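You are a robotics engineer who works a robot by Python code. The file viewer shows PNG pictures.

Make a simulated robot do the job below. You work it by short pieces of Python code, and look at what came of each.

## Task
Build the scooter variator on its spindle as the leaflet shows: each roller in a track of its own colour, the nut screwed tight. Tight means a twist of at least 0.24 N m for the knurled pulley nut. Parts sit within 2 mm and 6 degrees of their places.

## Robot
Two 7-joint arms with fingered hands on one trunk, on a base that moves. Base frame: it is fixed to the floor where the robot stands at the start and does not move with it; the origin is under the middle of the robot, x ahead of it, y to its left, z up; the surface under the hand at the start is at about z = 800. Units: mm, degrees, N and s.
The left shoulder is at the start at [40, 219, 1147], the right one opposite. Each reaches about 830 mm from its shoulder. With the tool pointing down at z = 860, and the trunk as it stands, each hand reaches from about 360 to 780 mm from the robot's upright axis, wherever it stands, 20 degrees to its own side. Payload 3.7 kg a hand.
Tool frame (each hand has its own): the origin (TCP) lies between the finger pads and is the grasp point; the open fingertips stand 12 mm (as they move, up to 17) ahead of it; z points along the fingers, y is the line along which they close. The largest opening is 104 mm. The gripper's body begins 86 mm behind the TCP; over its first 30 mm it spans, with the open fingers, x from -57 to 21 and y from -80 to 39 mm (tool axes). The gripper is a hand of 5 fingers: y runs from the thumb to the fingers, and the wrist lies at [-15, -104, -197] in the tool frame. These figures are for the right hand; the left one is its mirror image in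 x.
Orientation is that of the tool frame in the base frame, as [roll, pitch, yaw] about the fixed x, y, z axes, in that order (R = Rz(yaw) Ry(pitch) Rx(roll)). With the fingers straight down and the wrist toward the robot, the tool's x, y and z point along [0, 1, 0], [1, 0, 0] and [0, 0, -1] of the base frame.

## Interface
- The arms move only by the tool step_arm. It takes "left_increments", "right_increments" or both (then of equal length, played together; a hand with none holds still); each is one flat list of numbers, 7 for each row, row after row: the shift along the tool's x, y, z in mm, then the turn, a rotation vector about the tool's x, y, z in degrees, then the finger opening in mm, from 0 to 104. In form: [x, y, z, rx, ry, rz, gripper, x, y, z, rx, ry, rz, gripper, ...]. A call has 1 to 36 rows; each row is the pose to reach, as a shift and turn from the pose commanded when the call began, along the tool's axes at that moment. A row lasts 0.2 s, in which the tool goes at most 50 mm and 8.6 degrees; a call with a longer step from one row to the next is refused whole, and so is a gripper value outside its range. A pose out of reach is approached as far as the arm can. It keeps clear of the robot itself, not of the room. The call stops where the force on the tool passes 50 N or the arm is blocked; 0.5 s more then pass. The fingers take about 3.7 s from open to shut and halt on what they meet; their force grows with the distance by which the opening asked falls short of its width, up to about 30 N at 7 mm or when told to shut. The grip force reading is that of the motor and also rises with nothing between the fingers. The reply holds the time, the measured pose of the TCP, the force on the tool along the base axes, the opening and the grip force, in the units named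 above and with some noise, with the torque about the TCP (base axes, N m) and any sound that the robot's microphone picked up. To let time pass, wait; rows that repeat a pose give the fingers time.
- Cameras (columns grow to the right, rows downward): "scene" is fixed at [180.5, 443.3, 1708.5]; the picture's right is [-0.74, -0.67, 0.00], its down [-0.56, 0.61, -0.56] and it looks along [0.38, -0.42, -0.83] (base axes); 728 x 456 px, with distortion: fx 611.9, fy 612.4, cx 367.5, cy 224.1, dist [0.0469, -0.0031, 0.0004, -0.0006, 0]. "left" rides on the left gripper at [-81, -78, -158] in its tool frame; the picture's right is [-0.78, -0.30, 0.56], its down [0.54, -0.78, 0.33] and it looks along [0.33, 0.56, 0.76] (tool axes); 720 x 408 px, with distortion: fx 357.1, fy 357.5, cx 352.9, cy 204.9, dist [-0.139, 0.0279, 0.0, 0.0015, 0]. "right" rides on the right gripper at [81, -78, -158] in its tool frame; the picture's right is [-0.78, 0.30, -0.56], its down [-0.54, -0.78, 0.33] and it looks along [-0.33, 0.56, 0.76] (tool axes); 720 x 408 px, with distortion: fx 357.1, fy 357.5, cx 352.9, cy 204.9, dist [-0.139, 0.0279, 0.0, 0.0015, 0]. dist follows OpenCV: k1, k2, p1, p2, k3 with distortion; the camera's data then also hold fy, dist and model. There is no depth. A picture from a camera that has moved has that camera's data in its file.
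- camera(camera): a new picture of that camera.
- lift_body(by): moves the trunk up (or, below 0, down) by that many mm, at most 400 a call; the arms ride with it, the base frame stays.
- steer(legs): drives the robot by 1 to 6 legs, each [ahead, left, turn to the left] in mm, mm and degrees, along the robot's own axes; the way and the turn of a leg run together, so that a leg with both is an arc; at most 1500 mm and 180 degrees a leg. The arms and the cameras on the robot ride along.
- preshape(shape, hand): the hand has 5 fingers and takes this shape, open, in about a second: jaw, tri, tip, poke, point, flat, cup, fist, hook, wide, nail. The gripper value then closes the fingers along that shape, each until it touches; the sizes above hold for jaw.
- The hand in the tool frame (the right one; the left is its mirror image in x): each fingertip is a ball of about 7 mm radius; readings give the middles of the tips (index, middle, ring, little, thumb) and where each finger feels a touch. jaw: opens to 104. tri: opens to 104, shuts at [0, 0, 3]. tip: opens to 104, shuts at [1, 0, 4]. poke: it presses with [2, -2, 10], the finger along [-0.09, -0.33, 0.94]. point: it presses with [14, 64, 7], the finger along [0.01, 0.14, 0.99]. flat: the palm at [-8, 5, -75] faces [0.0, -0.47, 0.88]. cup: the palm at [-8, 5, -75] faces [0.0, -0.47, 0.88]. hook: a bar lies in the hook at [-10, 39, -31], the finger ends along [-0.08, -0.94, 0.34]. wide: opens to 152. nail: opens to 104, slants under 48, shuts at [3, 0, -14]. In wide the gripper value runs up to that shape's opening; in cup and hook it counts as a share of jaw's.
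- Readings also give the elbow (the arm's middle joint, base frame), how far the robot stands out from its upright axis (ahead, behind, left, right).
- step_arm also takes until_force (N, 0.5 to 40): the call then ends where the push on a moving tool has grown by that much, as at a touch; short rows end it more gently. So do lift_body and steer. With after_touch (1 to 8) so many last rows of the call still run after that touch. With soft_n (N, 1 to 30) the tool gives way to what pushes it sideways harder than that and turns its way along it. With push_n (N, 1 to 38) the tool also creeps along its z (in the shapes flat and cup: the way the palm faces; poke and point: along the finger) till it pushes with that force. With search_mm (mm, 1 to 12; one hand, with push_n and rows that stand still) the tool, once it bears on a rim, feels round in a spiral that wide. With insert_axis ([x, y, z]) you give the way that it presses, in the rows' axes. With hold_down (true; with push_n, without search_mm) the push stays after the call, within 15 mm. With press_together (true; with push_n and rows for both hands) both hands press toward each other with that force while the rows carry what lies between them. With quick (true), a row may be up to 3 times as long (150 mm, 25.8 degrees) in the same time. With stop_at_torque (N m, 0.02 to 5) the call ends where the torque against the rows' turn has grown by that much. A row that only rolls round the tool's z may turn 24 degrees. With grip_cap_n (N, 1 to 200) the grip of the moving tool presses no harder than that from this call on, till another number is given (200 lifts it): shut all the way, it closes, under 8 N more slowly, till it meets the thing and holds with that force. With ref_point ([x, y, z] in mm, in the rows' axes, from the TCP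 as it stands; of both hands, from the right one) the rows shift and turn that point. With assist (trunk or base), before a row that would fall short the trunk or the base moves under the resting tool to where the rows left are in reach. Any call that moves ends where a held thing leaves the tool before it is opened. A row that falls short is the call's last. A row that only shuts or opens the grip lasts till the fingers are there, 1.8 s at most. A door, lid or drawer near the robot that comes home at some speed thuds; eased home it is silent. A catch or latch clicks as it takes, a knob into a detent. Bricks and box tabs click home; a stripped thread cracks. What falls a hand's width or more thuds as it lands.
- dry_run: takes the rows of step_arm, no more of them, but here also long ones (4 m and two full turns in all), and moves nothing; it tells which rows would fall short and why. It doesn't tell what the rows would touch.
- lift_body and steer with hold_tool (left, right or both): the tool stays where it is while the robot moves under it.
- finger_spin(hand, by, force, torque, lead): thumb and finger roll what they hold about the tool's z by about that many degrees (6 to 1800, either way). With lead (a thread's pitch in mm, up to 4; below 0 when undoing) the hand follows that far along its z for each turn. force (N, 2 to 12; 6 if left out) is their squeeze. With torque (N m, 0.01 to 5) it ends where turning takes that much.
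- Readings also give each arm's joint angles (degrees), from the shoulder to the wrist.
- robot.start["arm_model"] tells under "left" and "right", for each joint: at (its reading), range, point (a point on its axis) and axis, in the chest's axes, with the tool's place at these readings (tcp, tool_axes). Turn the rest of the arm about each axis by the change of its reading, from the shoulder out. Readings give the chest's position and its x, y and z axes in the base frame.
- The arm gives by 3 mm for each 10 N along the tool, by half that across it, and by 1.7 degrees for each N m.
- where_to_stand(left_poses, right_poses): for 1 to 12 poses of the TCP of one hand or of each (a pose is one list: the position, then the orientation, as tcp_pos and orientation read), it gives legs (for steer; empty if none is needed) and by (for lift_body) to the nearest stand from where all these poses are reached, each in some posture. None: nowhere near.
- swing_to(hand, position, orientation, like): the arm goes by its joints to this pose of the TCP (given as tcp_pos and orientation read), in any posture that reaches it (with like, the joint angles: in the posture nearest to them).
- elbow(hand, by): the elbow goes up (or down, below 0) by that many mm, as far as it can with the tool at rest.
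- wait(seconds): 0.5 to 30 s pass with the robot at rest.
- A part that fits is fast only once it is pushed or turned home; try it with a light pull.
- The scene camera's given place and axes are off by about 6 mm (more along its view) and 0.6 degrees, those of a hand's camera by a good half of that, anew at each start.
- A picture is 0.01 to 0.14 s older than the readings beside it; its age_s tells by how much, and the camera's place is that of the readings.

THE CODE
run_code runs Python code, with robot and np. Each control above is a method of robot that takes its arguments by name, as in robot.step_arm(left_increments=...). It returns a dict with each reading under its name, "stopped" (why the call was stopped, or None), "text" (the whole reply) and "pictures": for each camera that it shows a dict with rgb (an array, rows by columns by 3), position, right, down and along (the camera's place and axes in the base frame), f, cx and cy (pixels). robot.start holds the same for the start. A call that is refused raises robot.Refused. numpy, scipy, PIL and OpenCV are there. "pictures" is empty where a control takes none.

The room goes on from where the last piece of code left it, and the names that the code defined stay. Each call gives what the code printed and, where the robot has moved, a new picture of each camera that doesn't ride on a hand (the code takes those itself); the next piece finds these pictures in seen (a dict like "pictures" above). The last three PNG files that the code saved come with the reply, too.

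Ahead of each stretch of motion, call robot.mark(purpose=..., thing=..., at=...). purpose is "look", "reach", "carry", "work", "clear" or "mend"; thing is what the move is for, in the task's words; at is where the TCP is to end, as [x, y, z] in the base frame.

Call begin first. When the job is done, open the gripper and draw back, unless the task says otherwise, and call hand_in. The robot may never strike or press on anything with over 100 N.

Request:
begin()

```text
The code runs in /workdir/runs/start0.
clock: 0.0
left_tcp_pos: [372.6, 279.5, 1173.8]
left_orientation: [180.0, 0.1, 90.2]
left_ft_force: [-0.7, -0.5, 0.0]
left_ft_torque: [0.01, 0.02, 0.01]
left_width: 103.7
left_grasp_force: 0.1
left_shape: jaw
left_fingertips: [[-5.7, 58.2, 2.5], [11.0, 59.2, 3.4], [28.2, 59.8, 0.4], [43.4, 57.1, -19.3], [0.3, -58.8, 2.2]]
left_joint angles: [-1.1, 119.0, 36.5, 122.6, 106.5, -73.8, 48.2]
left_elbow: [61.5, 489.5, 1309.5]
right_tcp_pos: [580.9, -98.1, 1121.0]
right_orientation: [-179.9, 0.1, 89.9]
right_ft_force: [-0.5, 0.5, 0.3]
right_ft_torque: [0.0, 0.0, 0.01]
right_width: 103.8
right_grasp_force: 0.1
right_shape: jaw
right_fingertips: [[5.8, 58.4, 3.0], [-11.0, 58.6, 4.4], [-27.8, 59.0, 0.1], [-42.9, 56.9, -19.7], [0.5, -59.3, 1.8]]
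right_joint angles: [99.4, 25.9, -71.4, 84.4, -115.1, 92.8, -126.2]
right_elbow: [330.3, -339.7, 1198.9]
trunk travel left (down, up): [-384.0, 88.0]
robot x, y, heading: [-0.2, -0.4, 0.1]
stands out: [657.0, 354.0, 570.0, 414.0]
chest position: [3.1, 0.9, 1145.7]
chest axes: [[1.0, 0.0, -0.0017], [0.0, 1.0, -0.001], [0.0017, 0.001, 1.0]]
at 0 s; pictures: scene
```

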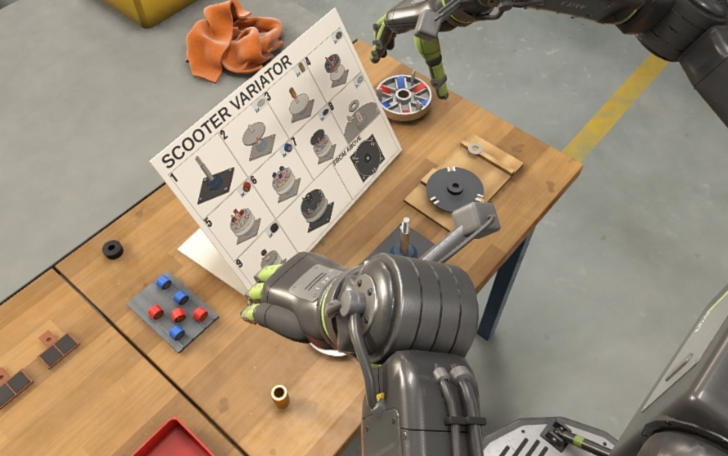

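```python
from PIL import Image
import cv2, json
print(robot.start.keys())
print(robot.start['arm_model'])
P={}
for c in ['scene','left','right']:
    r=robot.camera(camera=c)
    p=r['pictures'][c]; P[c]=p
    print(c,{k:v for k,v in p.items() if k!='rgb'})
    im=Image.fromarray(p['rgb']); im=im.resize((im.width*2,im.height*2),Image.LANCZOS); im.save(f'{c}0.png')
```

```text
dict_keys(['stopped', 'text', 'clock', 'left_tcp_pos', 'left_orientation', 'left_ft_force', 'left_ft_torque', 'left_width', 'left_grasp_force', 'left_shape', 'left_fingertips', 'left_joint angles', 'left_elbow', 'right_tcp_pos', 'right_orientation', 'right_ft_force', 'right_ft_torque', 'right_width', 'right_grasp_force', 'right_shape', 'right_fingertips', 'right_joint angles', 'right_elbow', 'trunk travel left (down, up)', 'robot x, y, heading', 'stands out', 'chest position', 'chest axes', 'pictures', 'arm_model'])
{'left': {'at': [-1.13, 119.02, 36.55, 122.6, 106.53, -73.81, 48.18], 'range': [[-66.0, 170.0], [-23.0, 147.0], [-147.0, 147.0], [2.0, 144.0], [-164.0, 164.0], [-115.0, 115.0], [-172.0, 172.0]], 'point': [[38.1, 149.5, 0.8], [38.1, 218.0, 0.9], [39.0, 301.2, 47.1], [57.2, 489.5, 165.1], [129.8, 434.1, 194.1], [265.2, 291.8, 226.9], [298.4, 291.9, 183.0]], 'axis': [[0.0, -1.0, -0.001], [0.9998, 0.0, -0.0182], [-0.0088, -0.874, -0.4859], [0.5826, 0.3905, -0.7128], [-0.6799, 0.7146, -0.1643], [-0.5926, -0.6675, -0.4509], [-0.6044, -0.0016, 0.7967]], 'slides': [False, False, False, False, False, False, False], 'tcp': [370.3, 277.2, 29.9], 'tool_axes': [[-0.0017, 1.0, 0.0008], [1.0, 0.0017, 0.0032], [0.0032, 0.0008, -1.0]]}, 'right': {'at': [99.39, 25.87, -71.36, 84.37, -115.13, 92.84, -126.24], 'range': [[-66.0, 170.0], [-23.0, 147.0], [-147.0, 147.0], [2.0, 144.0], [-164.0, 164.0], [-115.0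, 115.0], [-172.0, 172.0]], 'point': [[38.1, -151.7, 0.5], [38.1, -220.2, 0.4], [122.6, -261.8, 14.5], [326.7, -341.7, 55.0], [385.0, -276.6, 94.4], [472.7, -116.2, 173.4], [505.9, -116.2, 129.5]], 'axis': [[0.0, -1.0, -0.001], [0.1647, 0.0009, -0.9863], [0.8875, -0.4365, 0.1478], [-0.2937, -0.2885, 0.9113], [0.4405, 0.8053, 0.3969], [-0.6434, 0.5915, -0.4861], [0.6036, 0.0013, -0.7973]], 'slides': [False, False, False, False, False, False, False], 'tcp': [577.5, -100.9, -23.6], 'tool_axes': [[-0.0006, 1.0, 0.0012], [1.0, 0.0006, 0.0022], [0.0022, 0.0012, -1.0]]}}
scene {'position': array([ 180.5,  443.3, 1708.5]), 'right': array([-0.7382, -0.6745,  0.    ]), 'down': array([-0.5567,  0.6093, -0.5646]), 'along': array([ 0.3808, -0.4168, -0.8254]), 'f': 611.9, 'cx': 367.5, 'cy': 224.1, 'fy': 612.4, 'dist': array([ 0.0469, -0.0031,  0.0004, -0.0006,  0.    ]), 'model': 'radial', 'age_s': 0.052}
left {'position': array([ 295.3,  197.5, 1331.9]), 'right': array([-0.2951, -0.7778, -0.5549]), 'down': array([-0.7779,  0.5328, -0.3332]), 'along': array([ 0.5548,  0.3334, -0.7622]), 'f': 357.1, 'cx': 352.9, 'cy': 204.9, 'fy': 357.5, 'dist': array([-0.139 ,  0.0279,  0.    ,  0.0015,  0.    ]), 'model': 'radial', 'age_s': 0.049}
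right {'position': array([ 503.4,  -17.5, 1279.1]), 'right': array([ 0.2978, -0.7759,  0.5562]), 'down': array([-0.7777, -0.5351, -0.3301]), 'along': array([ 0.5537, -0.3342, -0.7627]), 'f': 357.1, 'cx': 352.9, 'cy': 204.9, 'fy': 357.5, 'dist': array([-0.139 ,  0.0279,  0.    ,  0.0015,  0.    ]), 'model': 'radial', 'age_s': 0.052}
at 0 s; pictures: scene0.png, left0.png, right0.png
```

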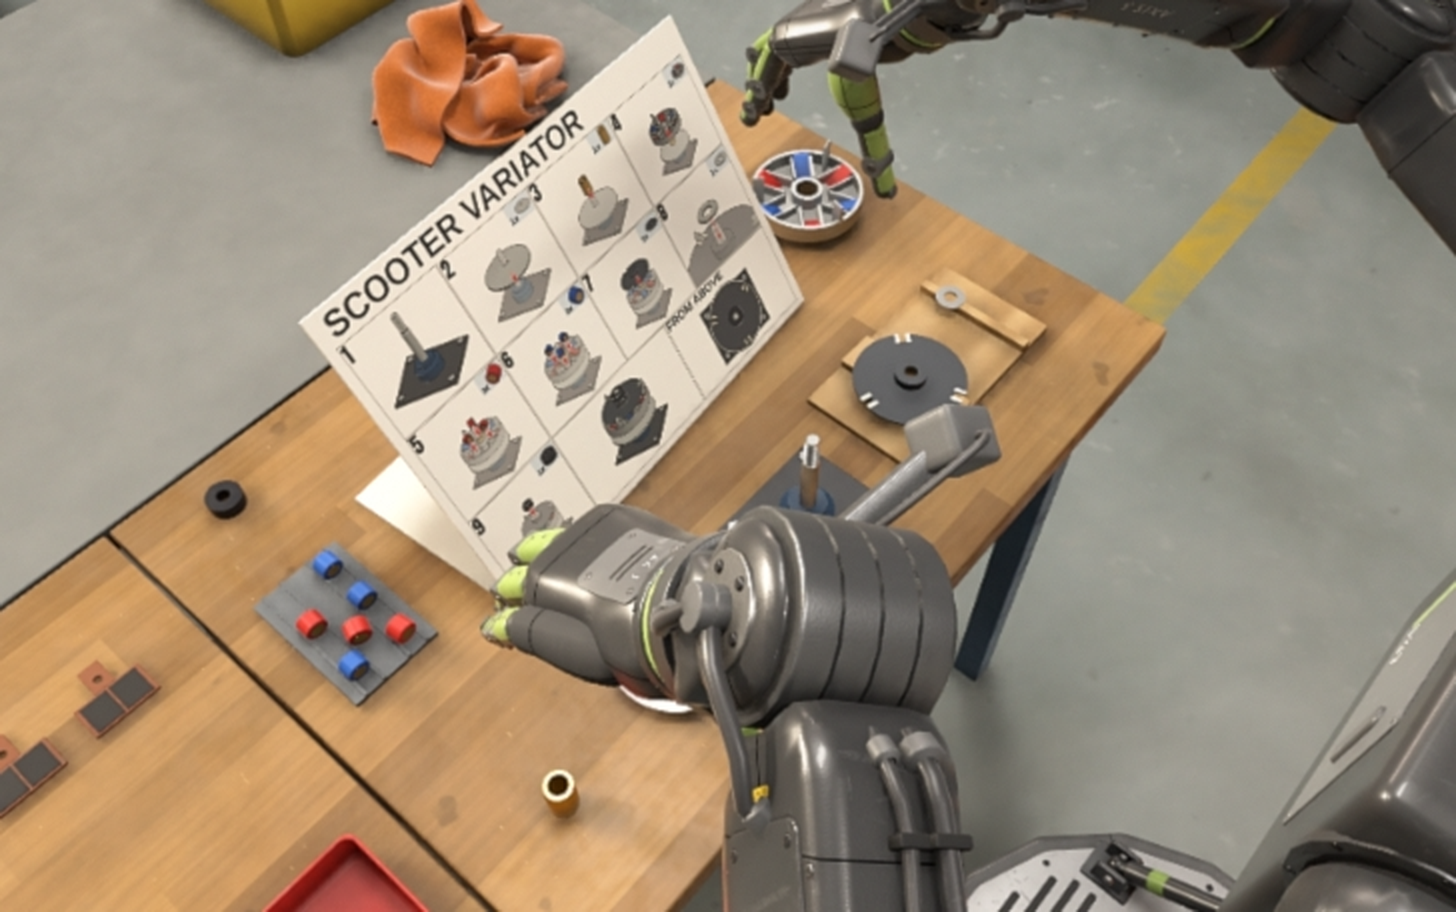

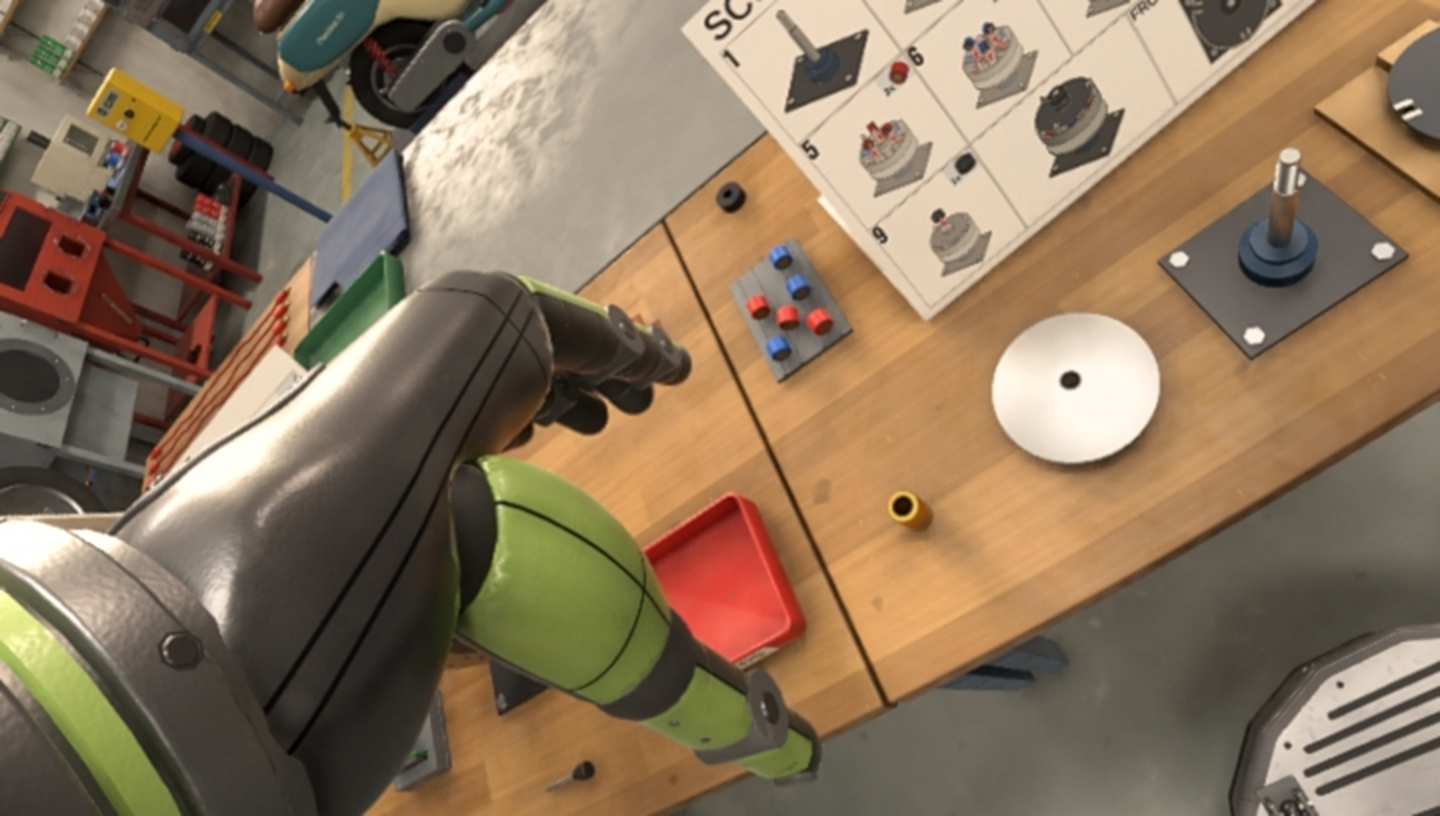

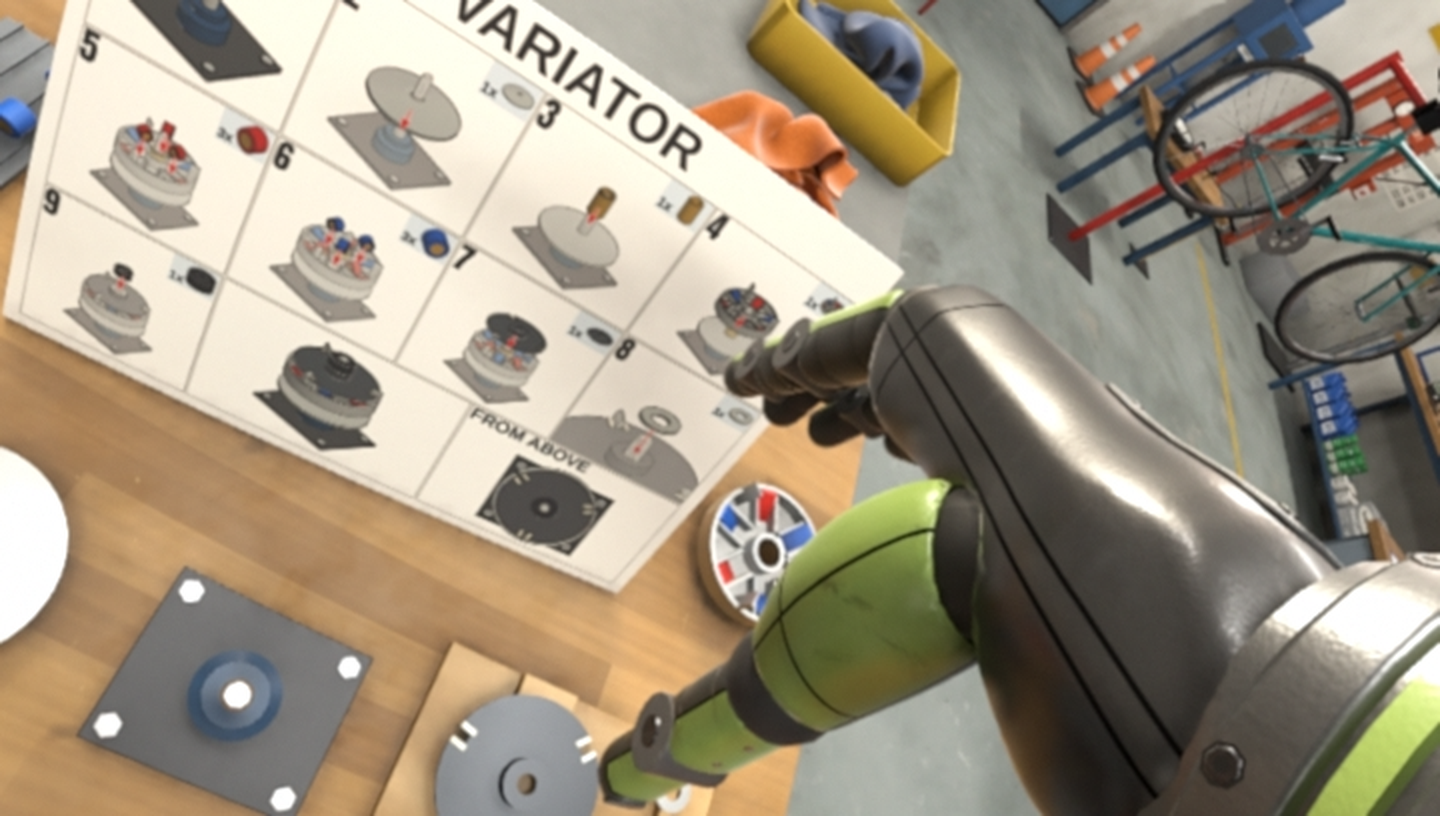

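```python
from scipy.spatial.transform import Rotation as Rot
from scipy.optimize import least_squares
def shot(c,n=6):
    ps=[robot.camera(camera=c)['pictures'][c] for _ in range(n)]
    p=dict(ps[-1]); p['rgb']=np.mean([q['rgb'].astype(float) for q in ps],0).round().astype(np.uint8)
    for k in ['position','right','down','along']: p[k]=np.mean([q[k] for q in ps],0)
    return p
def KK(p): return np.array([[p['f'],0,p['cx']],[0,p['fy'],p['cy']],[0,0,1.]])
def RR(p): return np.array([p['right'],p['down'],p['along']])
def ray(p,uv):
    uv=np.array(uv,float).reshape(-1,1,2)
    n=cv2.undistortPointsIter(uv,KK(p),np.array(p['dist']),None,None,(3,50,1e-9)).reshape(-1,2)
    d=np.c_[n,np.ones(len(n))]@RR(p)
    return d/np.linalg.norm(d,axis=1)[:,None]
def onz(p,uv,z):
    d=ray(p,uv); t=(z-p['position'][2])/d[:,2]
    return (p['position']+d*t[:,None]).squeeze()
def proj(p,X):
    X=np.array(X,float).reshape(-1,3); c=(X-p['position'])@RR(p).T
    x=c[:,0]/c[:,2];y=c[:,1]/c[:,2]; k1,k2,p1,p2,k3=p['dist']; r2=x*x+y*y
    s=1+k1*r2+k2*r2*r2
    xd=x*s+2*p1*x*y+p2*(r2+2*x*x); yd=y*s+p1*(r2+2*y*y)+2*p2*x*y
    return np.c_[p['f']*xd+p['cx'],p['fy']*yd+p['cy']].squeeze()
def tri(*obs):
    A=np.zeros((3,3));b=np.zeros(3)
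    for p,uv in obs:
        d=ray(p,uv)[0];M=np.eye(3)-np.outer(d,d);A+=M;b+=M@p['position']
    X=np.linalg.solve(A,b)
    return X,[np.round(proj(p,X)-uv,1) for p,uv in obs]
def crop(p,x0,y0,x1,y1,s,name,grid=True,pts=None,gamma=1):
    a=p['rgb'][y0:y1,x0:x1]
    if gamma!=1: a=(255*(a/255.)**gamma).astype(np.uint8)
    a=cv2.resize(a,None,fx=s,fy=s,interpolation=cv2.INTER_CUBIC).copy()
    if grid:
        st=10 if s>=5 else 20
        for x in range((x0//st+1)*st,x1,st):
            X=int((x-x0+.5)*s); cv2.line(a,(X,0),(X,7),(0,255,0),1); cv2.putText(a,str(x),(X-12,20),0,.4,(0,255,0),1)
        for y in range((y0//st+1)*st,y1,st):
            Y=int((y-y0+.5)*s); cv2.line(a,(0,Y),(7,Y),(0,255,0),1); cv2.putText(a,str(y),(9,Y+4),0,.4,(0,255,0),1)
    if pts is not None:
        for u,v in np.array(pts).reshape(-1,2):
            cv2.circle(a,(int((u-x0+.5)*s),int((v-y0+.5)*s)),1,(255,0,255),-1)
    if name: Image.fromarray(a).save(name)
    return a
def ortho(p,cx,cy,z,half,s,name=None,grid=True):
    # top view: up=+x, left=+y
    n=int(2*half*s); g=(np.arange(n)+.5)/s-half
    Y,X=np.meshgrid(cy-g,cx-g)
    uv=proj(p,np.c_[X.ravel(),Y.ravel(),np.full(X.size,z)]).reshape(n,n,2).astype(np.float32)
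    a=cv2.remap(p['rgb'],uv[...,0],uv[...,1],cv2.INTER_CUBIC)
    if grid:
        st=10 if half<=80 else 50
        for x in range(int((cx-half)//st+1)*st,int(cx+half),st):
            r=int((cx+half-x)*s); cv2.line(a,(0,r),(8,r),(0,255,0),1); cv2.putText(a,str(x),(10,r+4),0,.4,(0,255,0),1)
        for y in range(int((cy-half)//st+1)*st,int(cy+half),st):
            r=int((cy+half-y)*s); cv2.line(a,(r,0),(r,8),(0,255,0),1); cv2.putText(a,str(y),(r-12,20),0,.4,(0,255,0),1)
    if name: Image.fromarray(a).save(name)
    return a
S0=shot('scene',10);L0=shot('left',10);R0=shot('right',10)
def rect(p,quad,name):
    W,H=1500,1100
    n=cv2.undistortPoints(np.array(quad,float).reshape(-1,1,2),KK(p),np.array(p['dist'])).reshape(-1,2)
    Hm=cv2.getPerspectiveTransform(np.float32([[0,0],[W,0],[W,H],[0,H]]),np.float32(n))
    X,Y=np.meshgrid(np.arange(W),np.arange(H)); q=np.c_[X.ravel(),Y.ravel(),np.ones(X.size)]@Hm.T; q/=q[:,2:]
    uv=proj(p,p['position']+q@RR(p)*100).reshape(H,W,2).astype(np.float32)
    Image.fromarray(cv2.remap(p['rgb'],uv[...,0],uv[...,1],cv2.INTER_CUBIC)).save(name)
crop(R0,0,0,240,240,5,'a.png',False)
crop(R0,200,60,440,320,5,'b.png',False)
crop(S0,140,0,420,300,4,'c.png',False)
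```

```text
at 0 s; pictures: a.png, b.png, c.png
```

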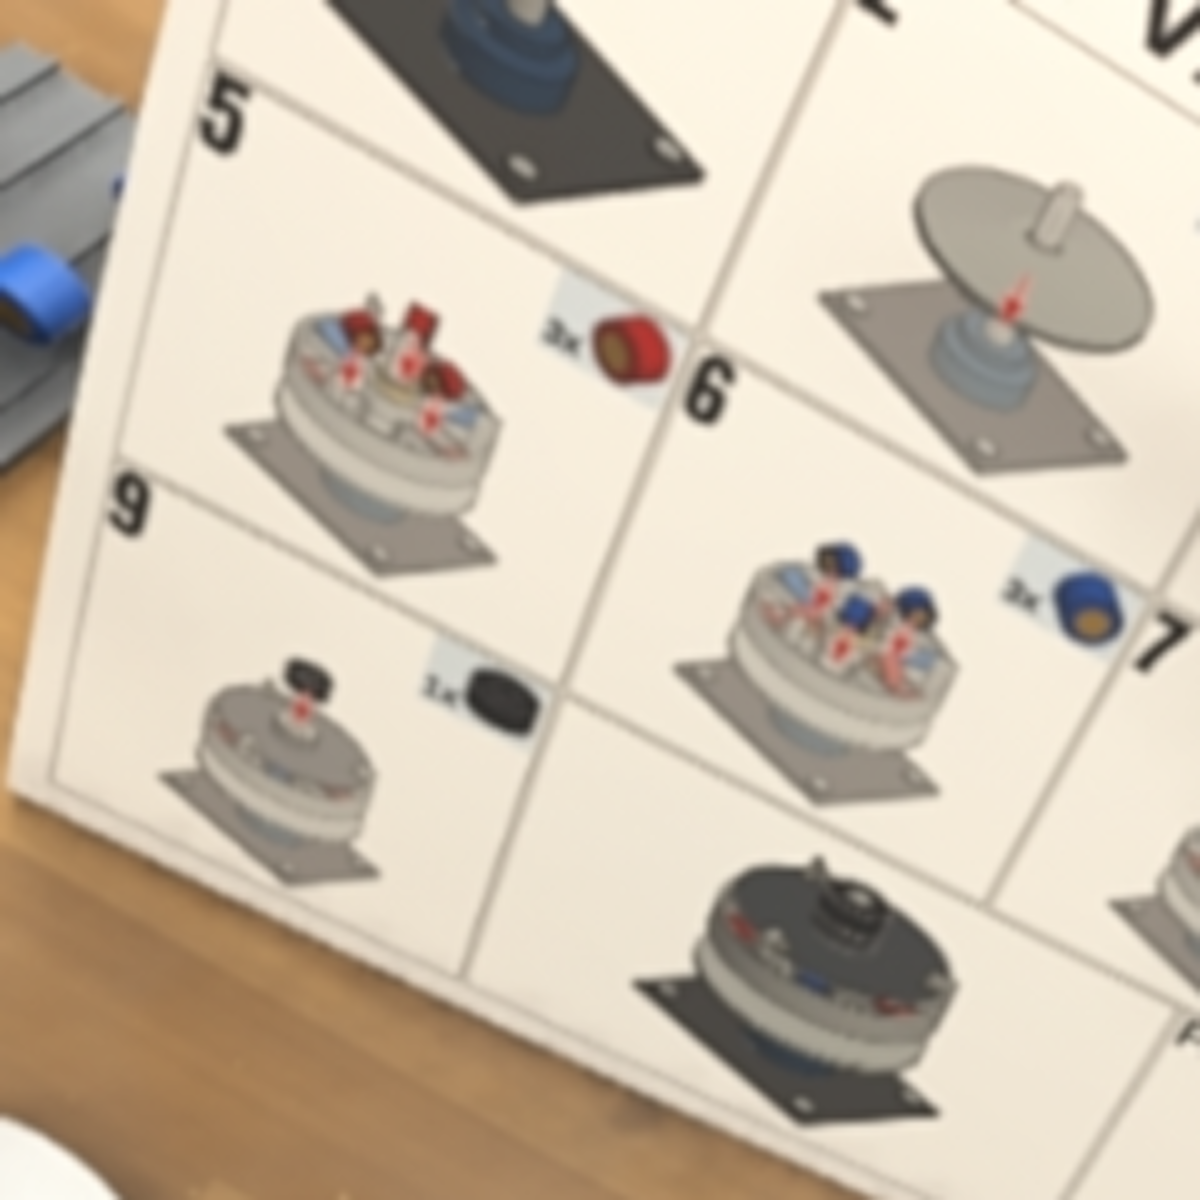

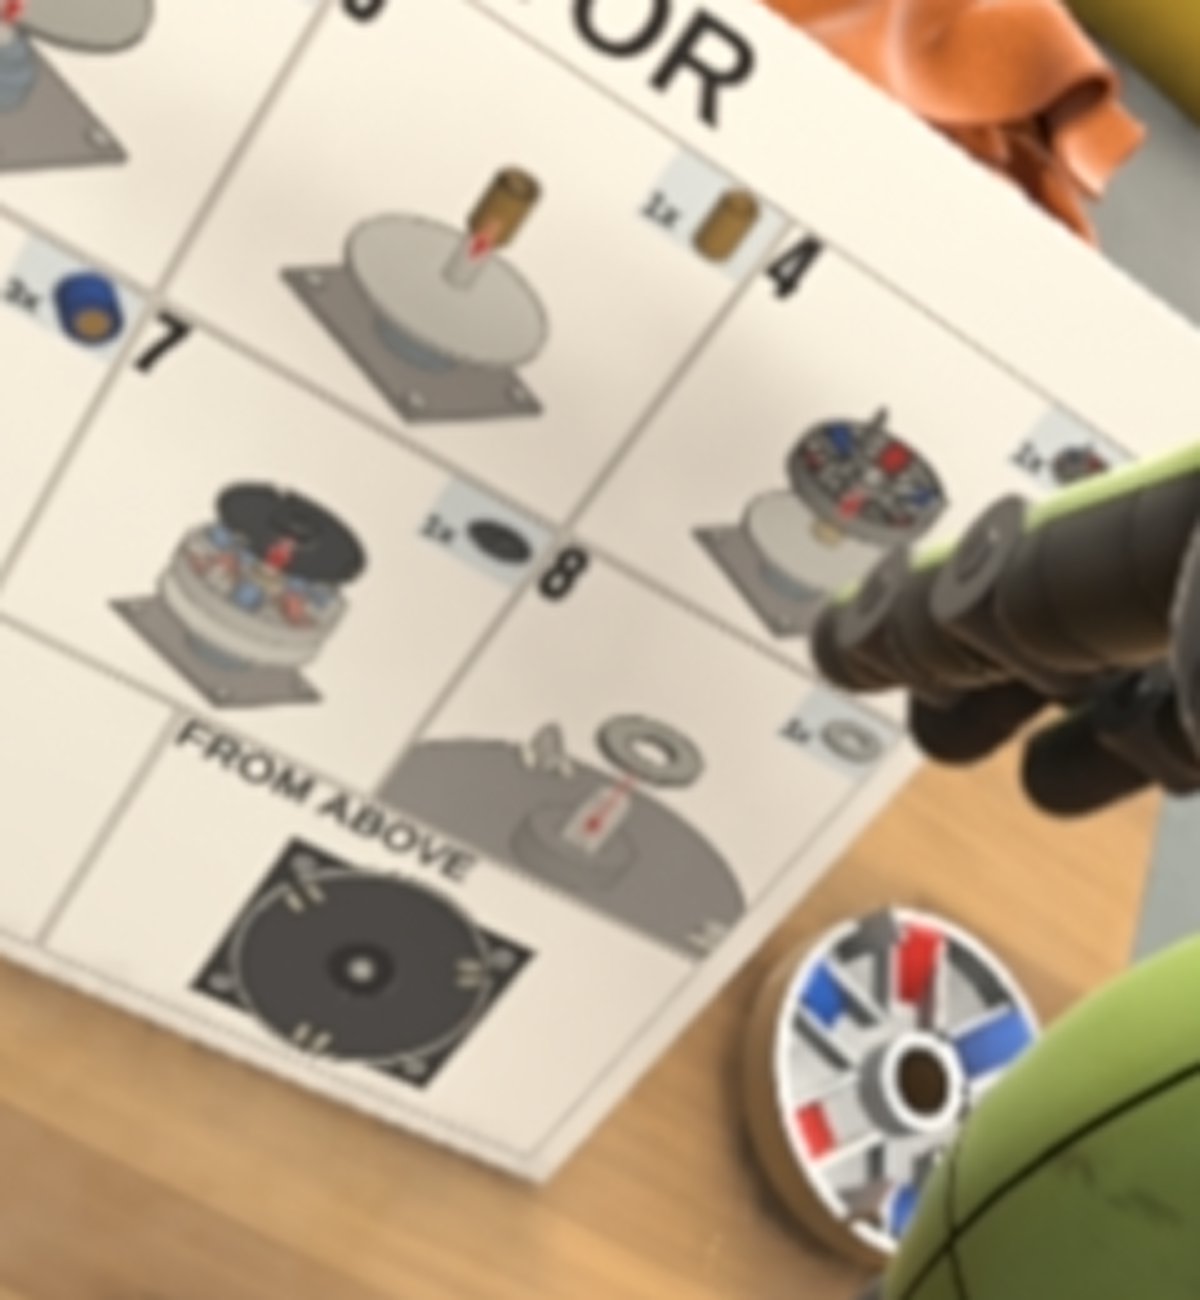

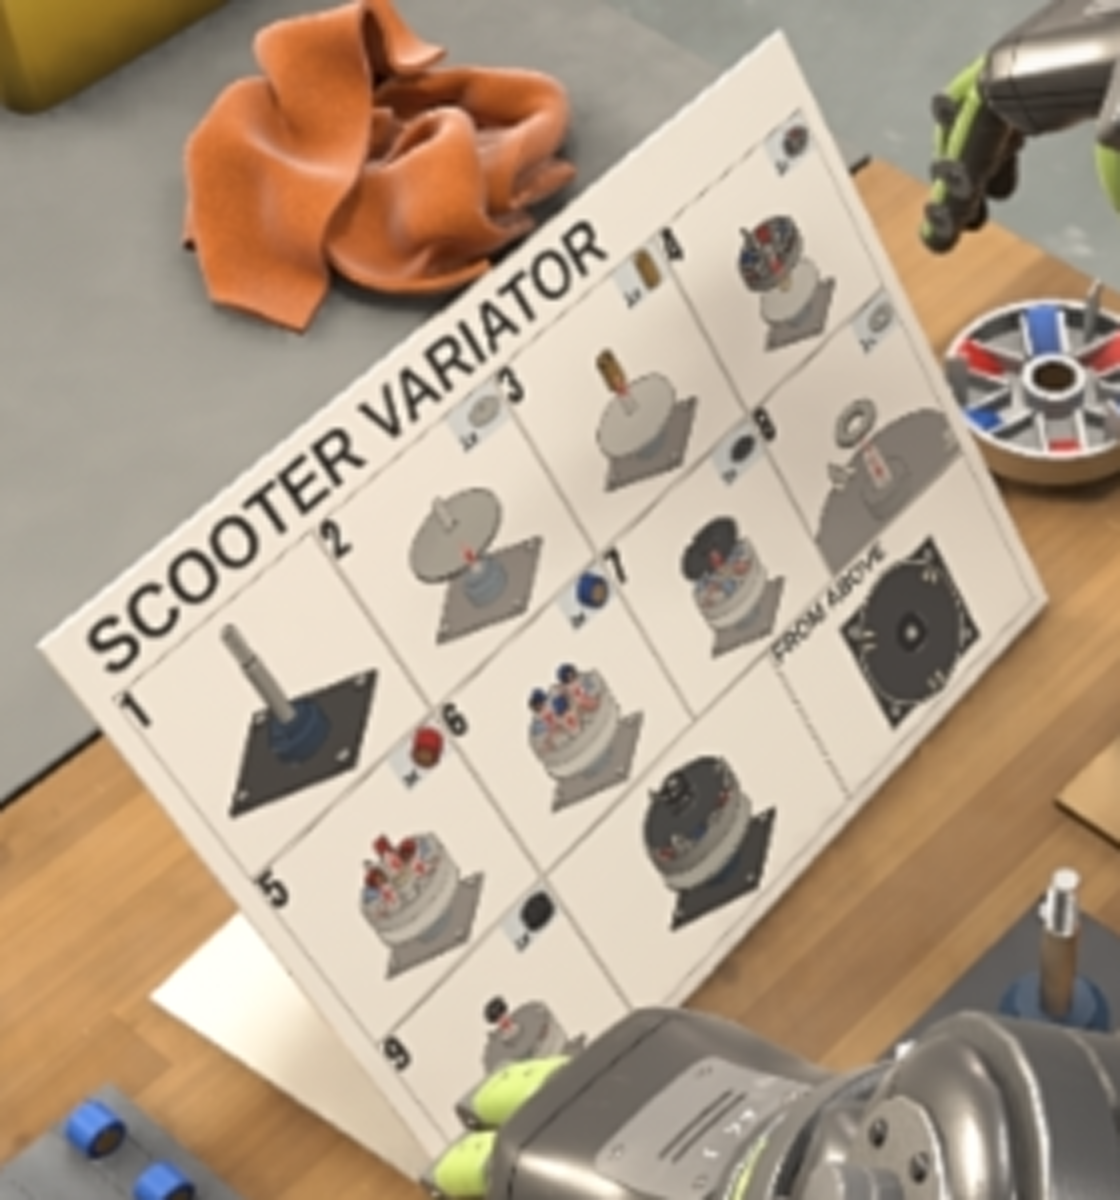

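```python
crop(S0,360,55,540,275,6,'a.png')
crop(L0,480,50,720,250,6,'b.png')
crop(R0,20,230,420,408,4,'c.png')
```

```text
at 0 s; pictures: a.png, b.png, c.png
```

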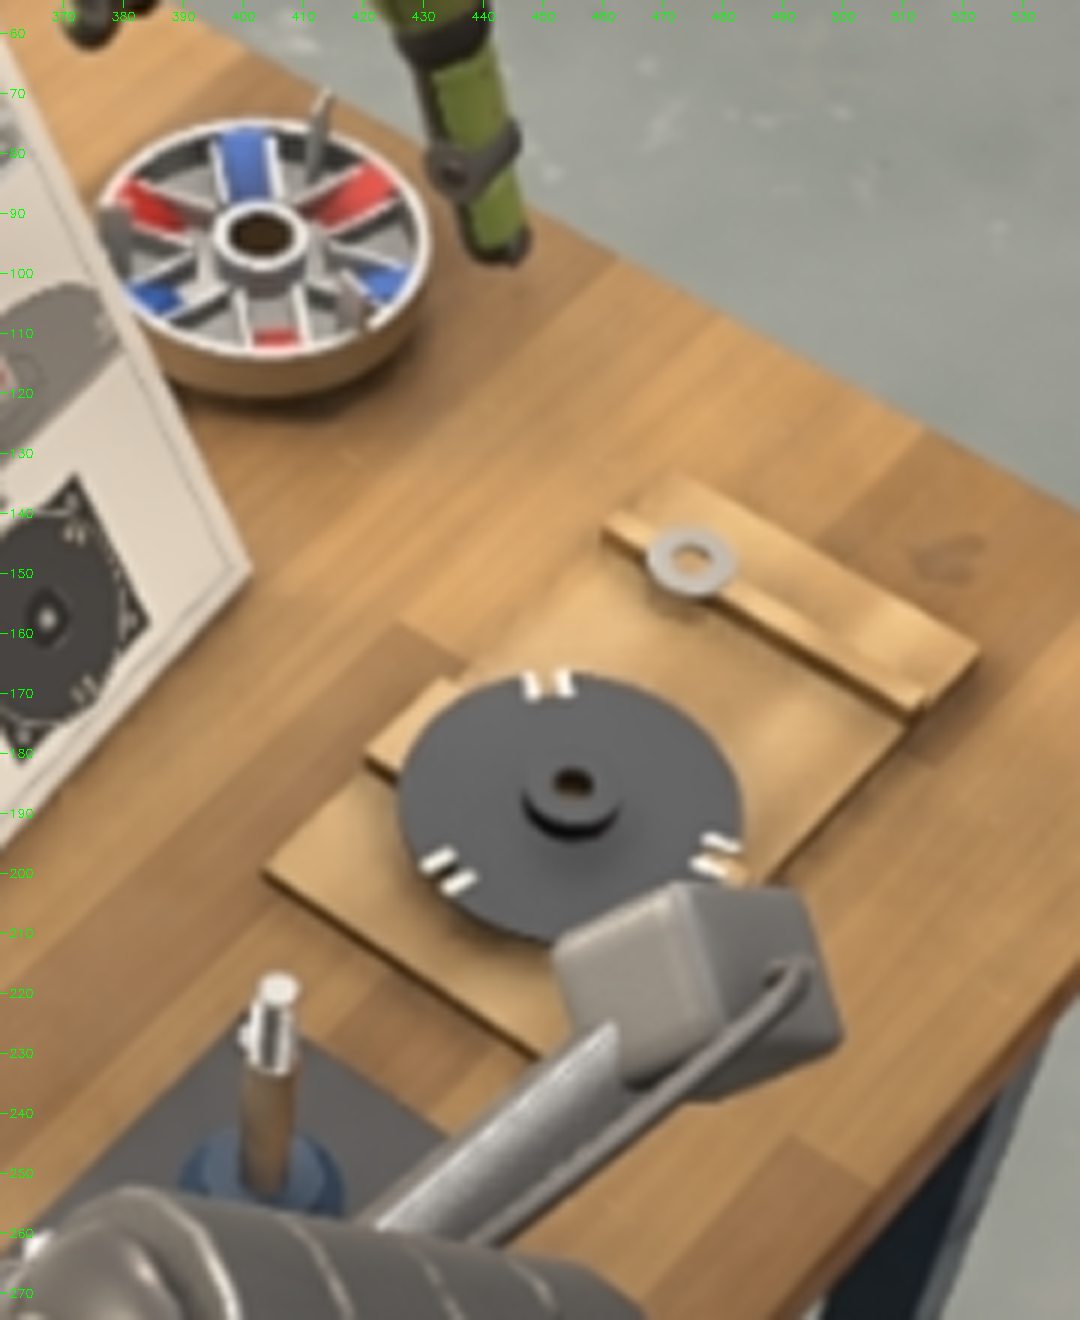

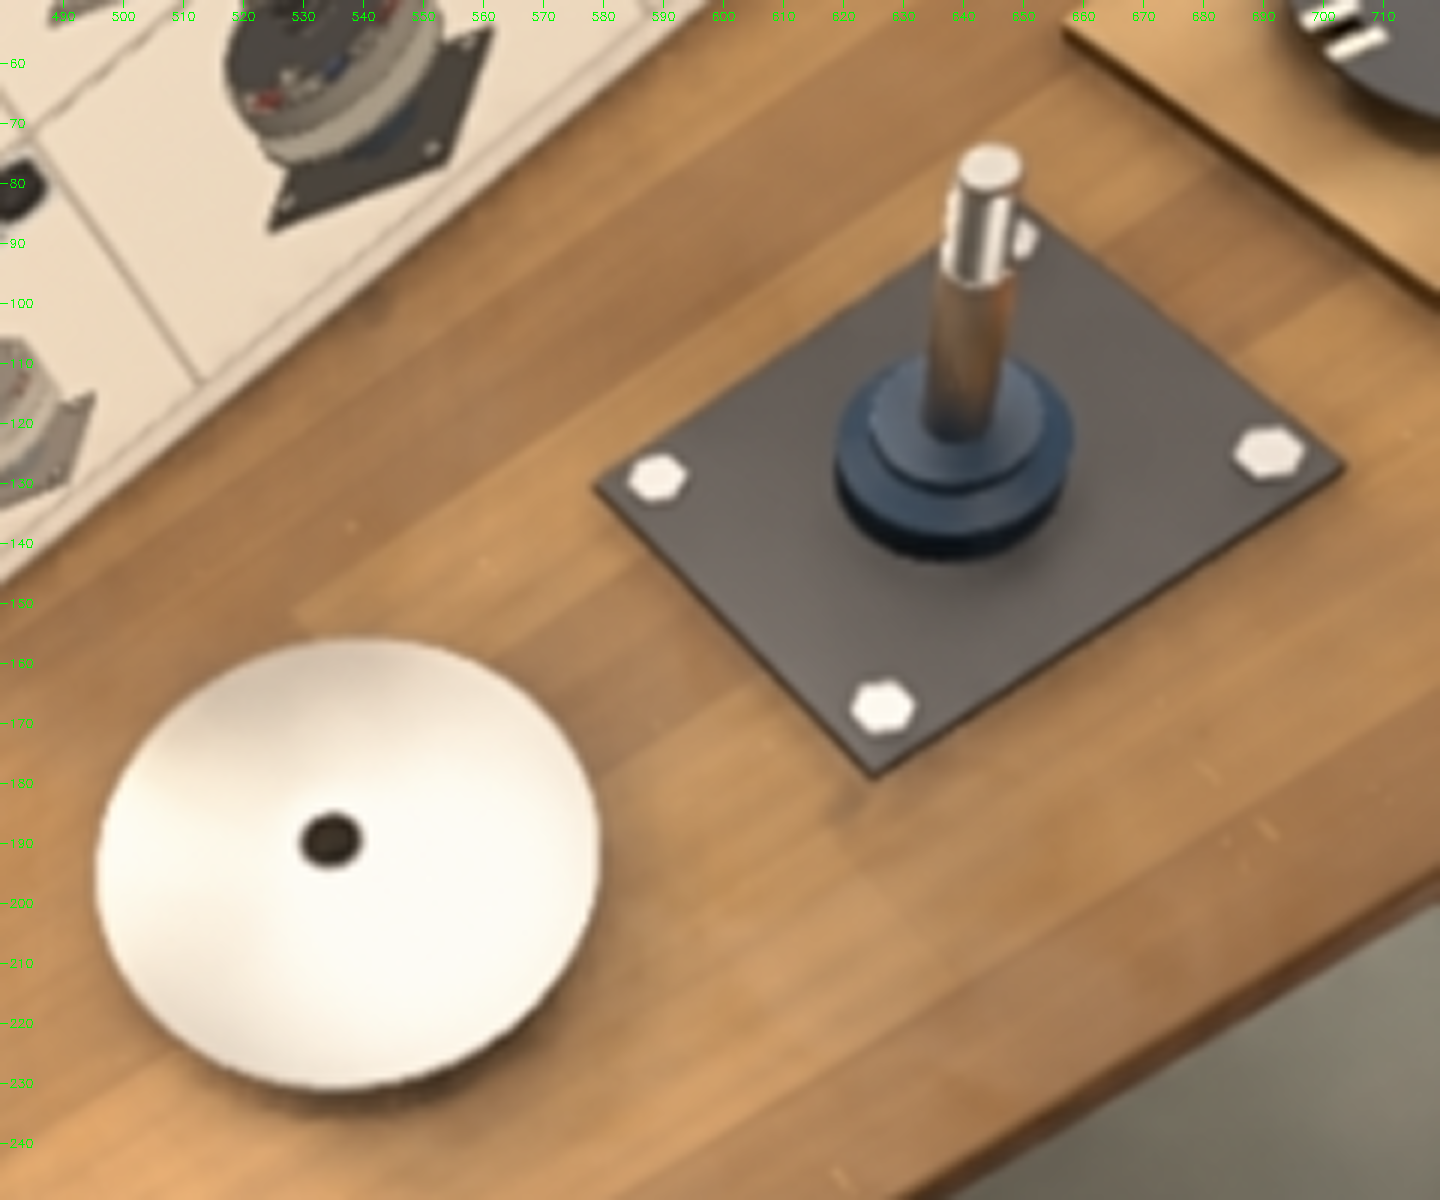

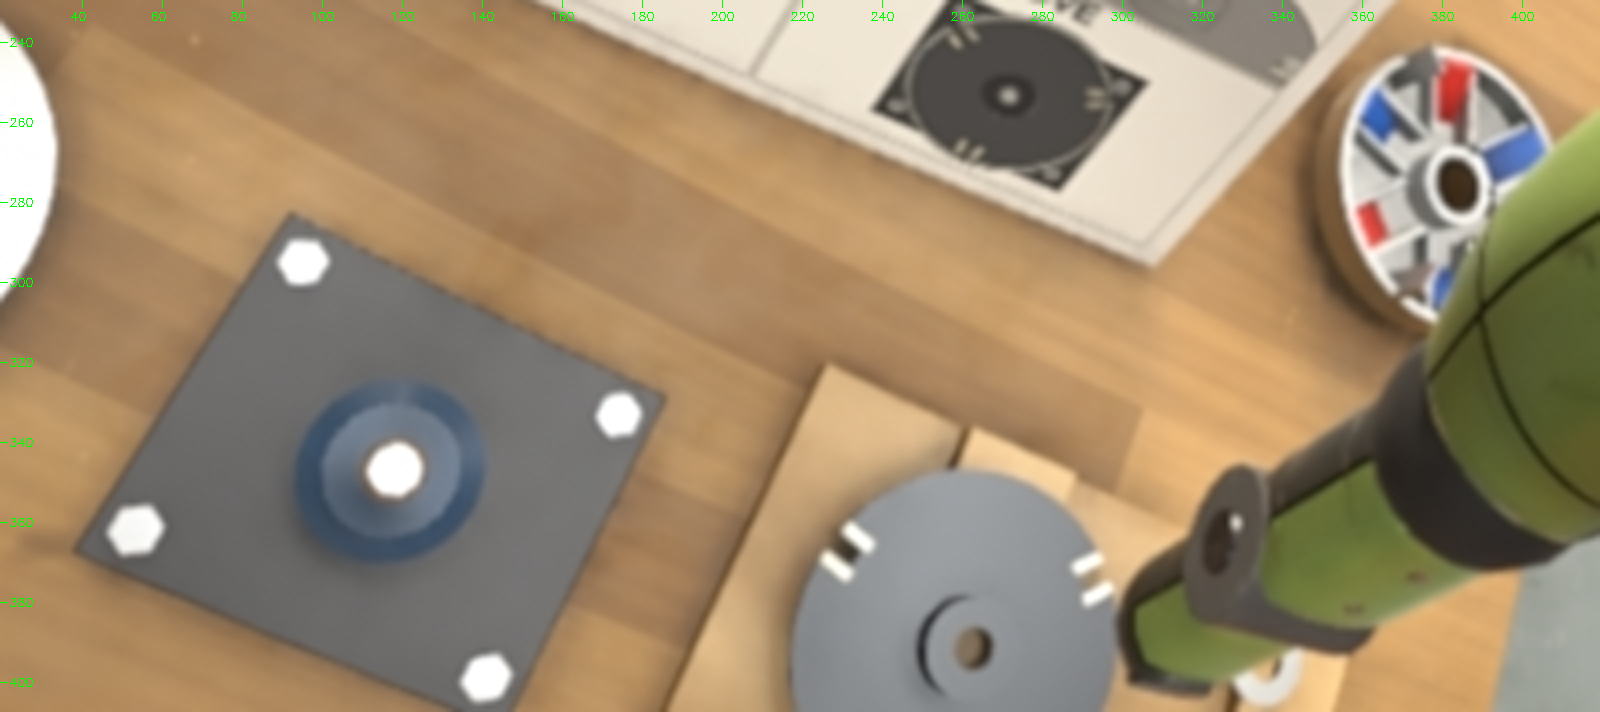

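```python
def U(x0,y0,s): return lambda x,y:np.array([x0+x/s-.5,y0+y/s-.5])
s=U(360,55,6);l=U(480,50,6);r=U(20,230,4)
np.set_printoptions(precision=1,suppress=True,linewidth=150)
print('spindle top',tri((S0,s(278,990)),(L0,l(990,166)),(R0,r(394,469))))
print('spindle top LR',tri((L0,l(990,166)),(R0,r(394,469))))
print('bolt',tri((L0,l(657,478)),(R0,r(303,262))))
print('bolt',tri((L0,l(883,706)),(R0,r(136,529))))
print('bolt',tri((L0,l(1269,452)),(R0,r(486,677))))
print('seat',tri((L0,l(957,418)),(R0,r(391,470))))
print('board corner',tri((S0,s(264,870)),(L0,l(1063,26)),(R0,r(828,364))))
print('plate hole',tri((S0,s(573,782)),(R0,r(973,648))))
print('housing hole',tri((S0,s(261,235)),(R0,r(1459,185))))
print('leaflet corner',tri((S0,s(252,570)),(R0,r(1152,267))))
crop(S0,90,225,350,425,6,'a.png')
crop(L0,340,80,480,280,7,'b.png')
```

```text
spindle top (array([508.9, -15. , 913.7]), [array([ 3.7, -3.8]), array([0. , 5.7]), array([-1.5, -7.9])])
spindle top LR (array([506.3, -16.7, 925.3]), [array([3.8, 0. ]), array([-1.3, -4.4])])
bolt (array([543.6,  32.7, 813. ]), [array([2.9, 0.4]), array([-0.8, -3.4])])
bolt (array([466.4,  30.8, 814.5]), [array([3. , 0.4]), array([-0.9, -3.4])])
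bolt (array([468.5, -65.4, 816.6]), [array([ 3.5, -0.1]), array([-1.2, -3.3])])
seat (array([505.9, -16.6, 835.3]), [array([3.2, 0.2]), array([-1. , -3.5])])
board corner (array([ 591.5, -115. ,  795. ]), [array([ 3.1, -3.9]), array([0.5, 4.9]), array([-1.8, -5.6])])
plate hole (array([ 529. , -190.9,  812.6]), [array([ 4.4, -1. ]), array([-3., -6.])])
housing hole (array([ 816.7, -383.1,  715.6]), [array([2.8, 0.8]), array([-0.2, -3.2])])
leaflet corner (array([ 688.4, -226.3,  754.7]), [array([3.3, 0.5]), array([-0.6, -4.2])])
at 0 s; pictures: a.png, b.png
```

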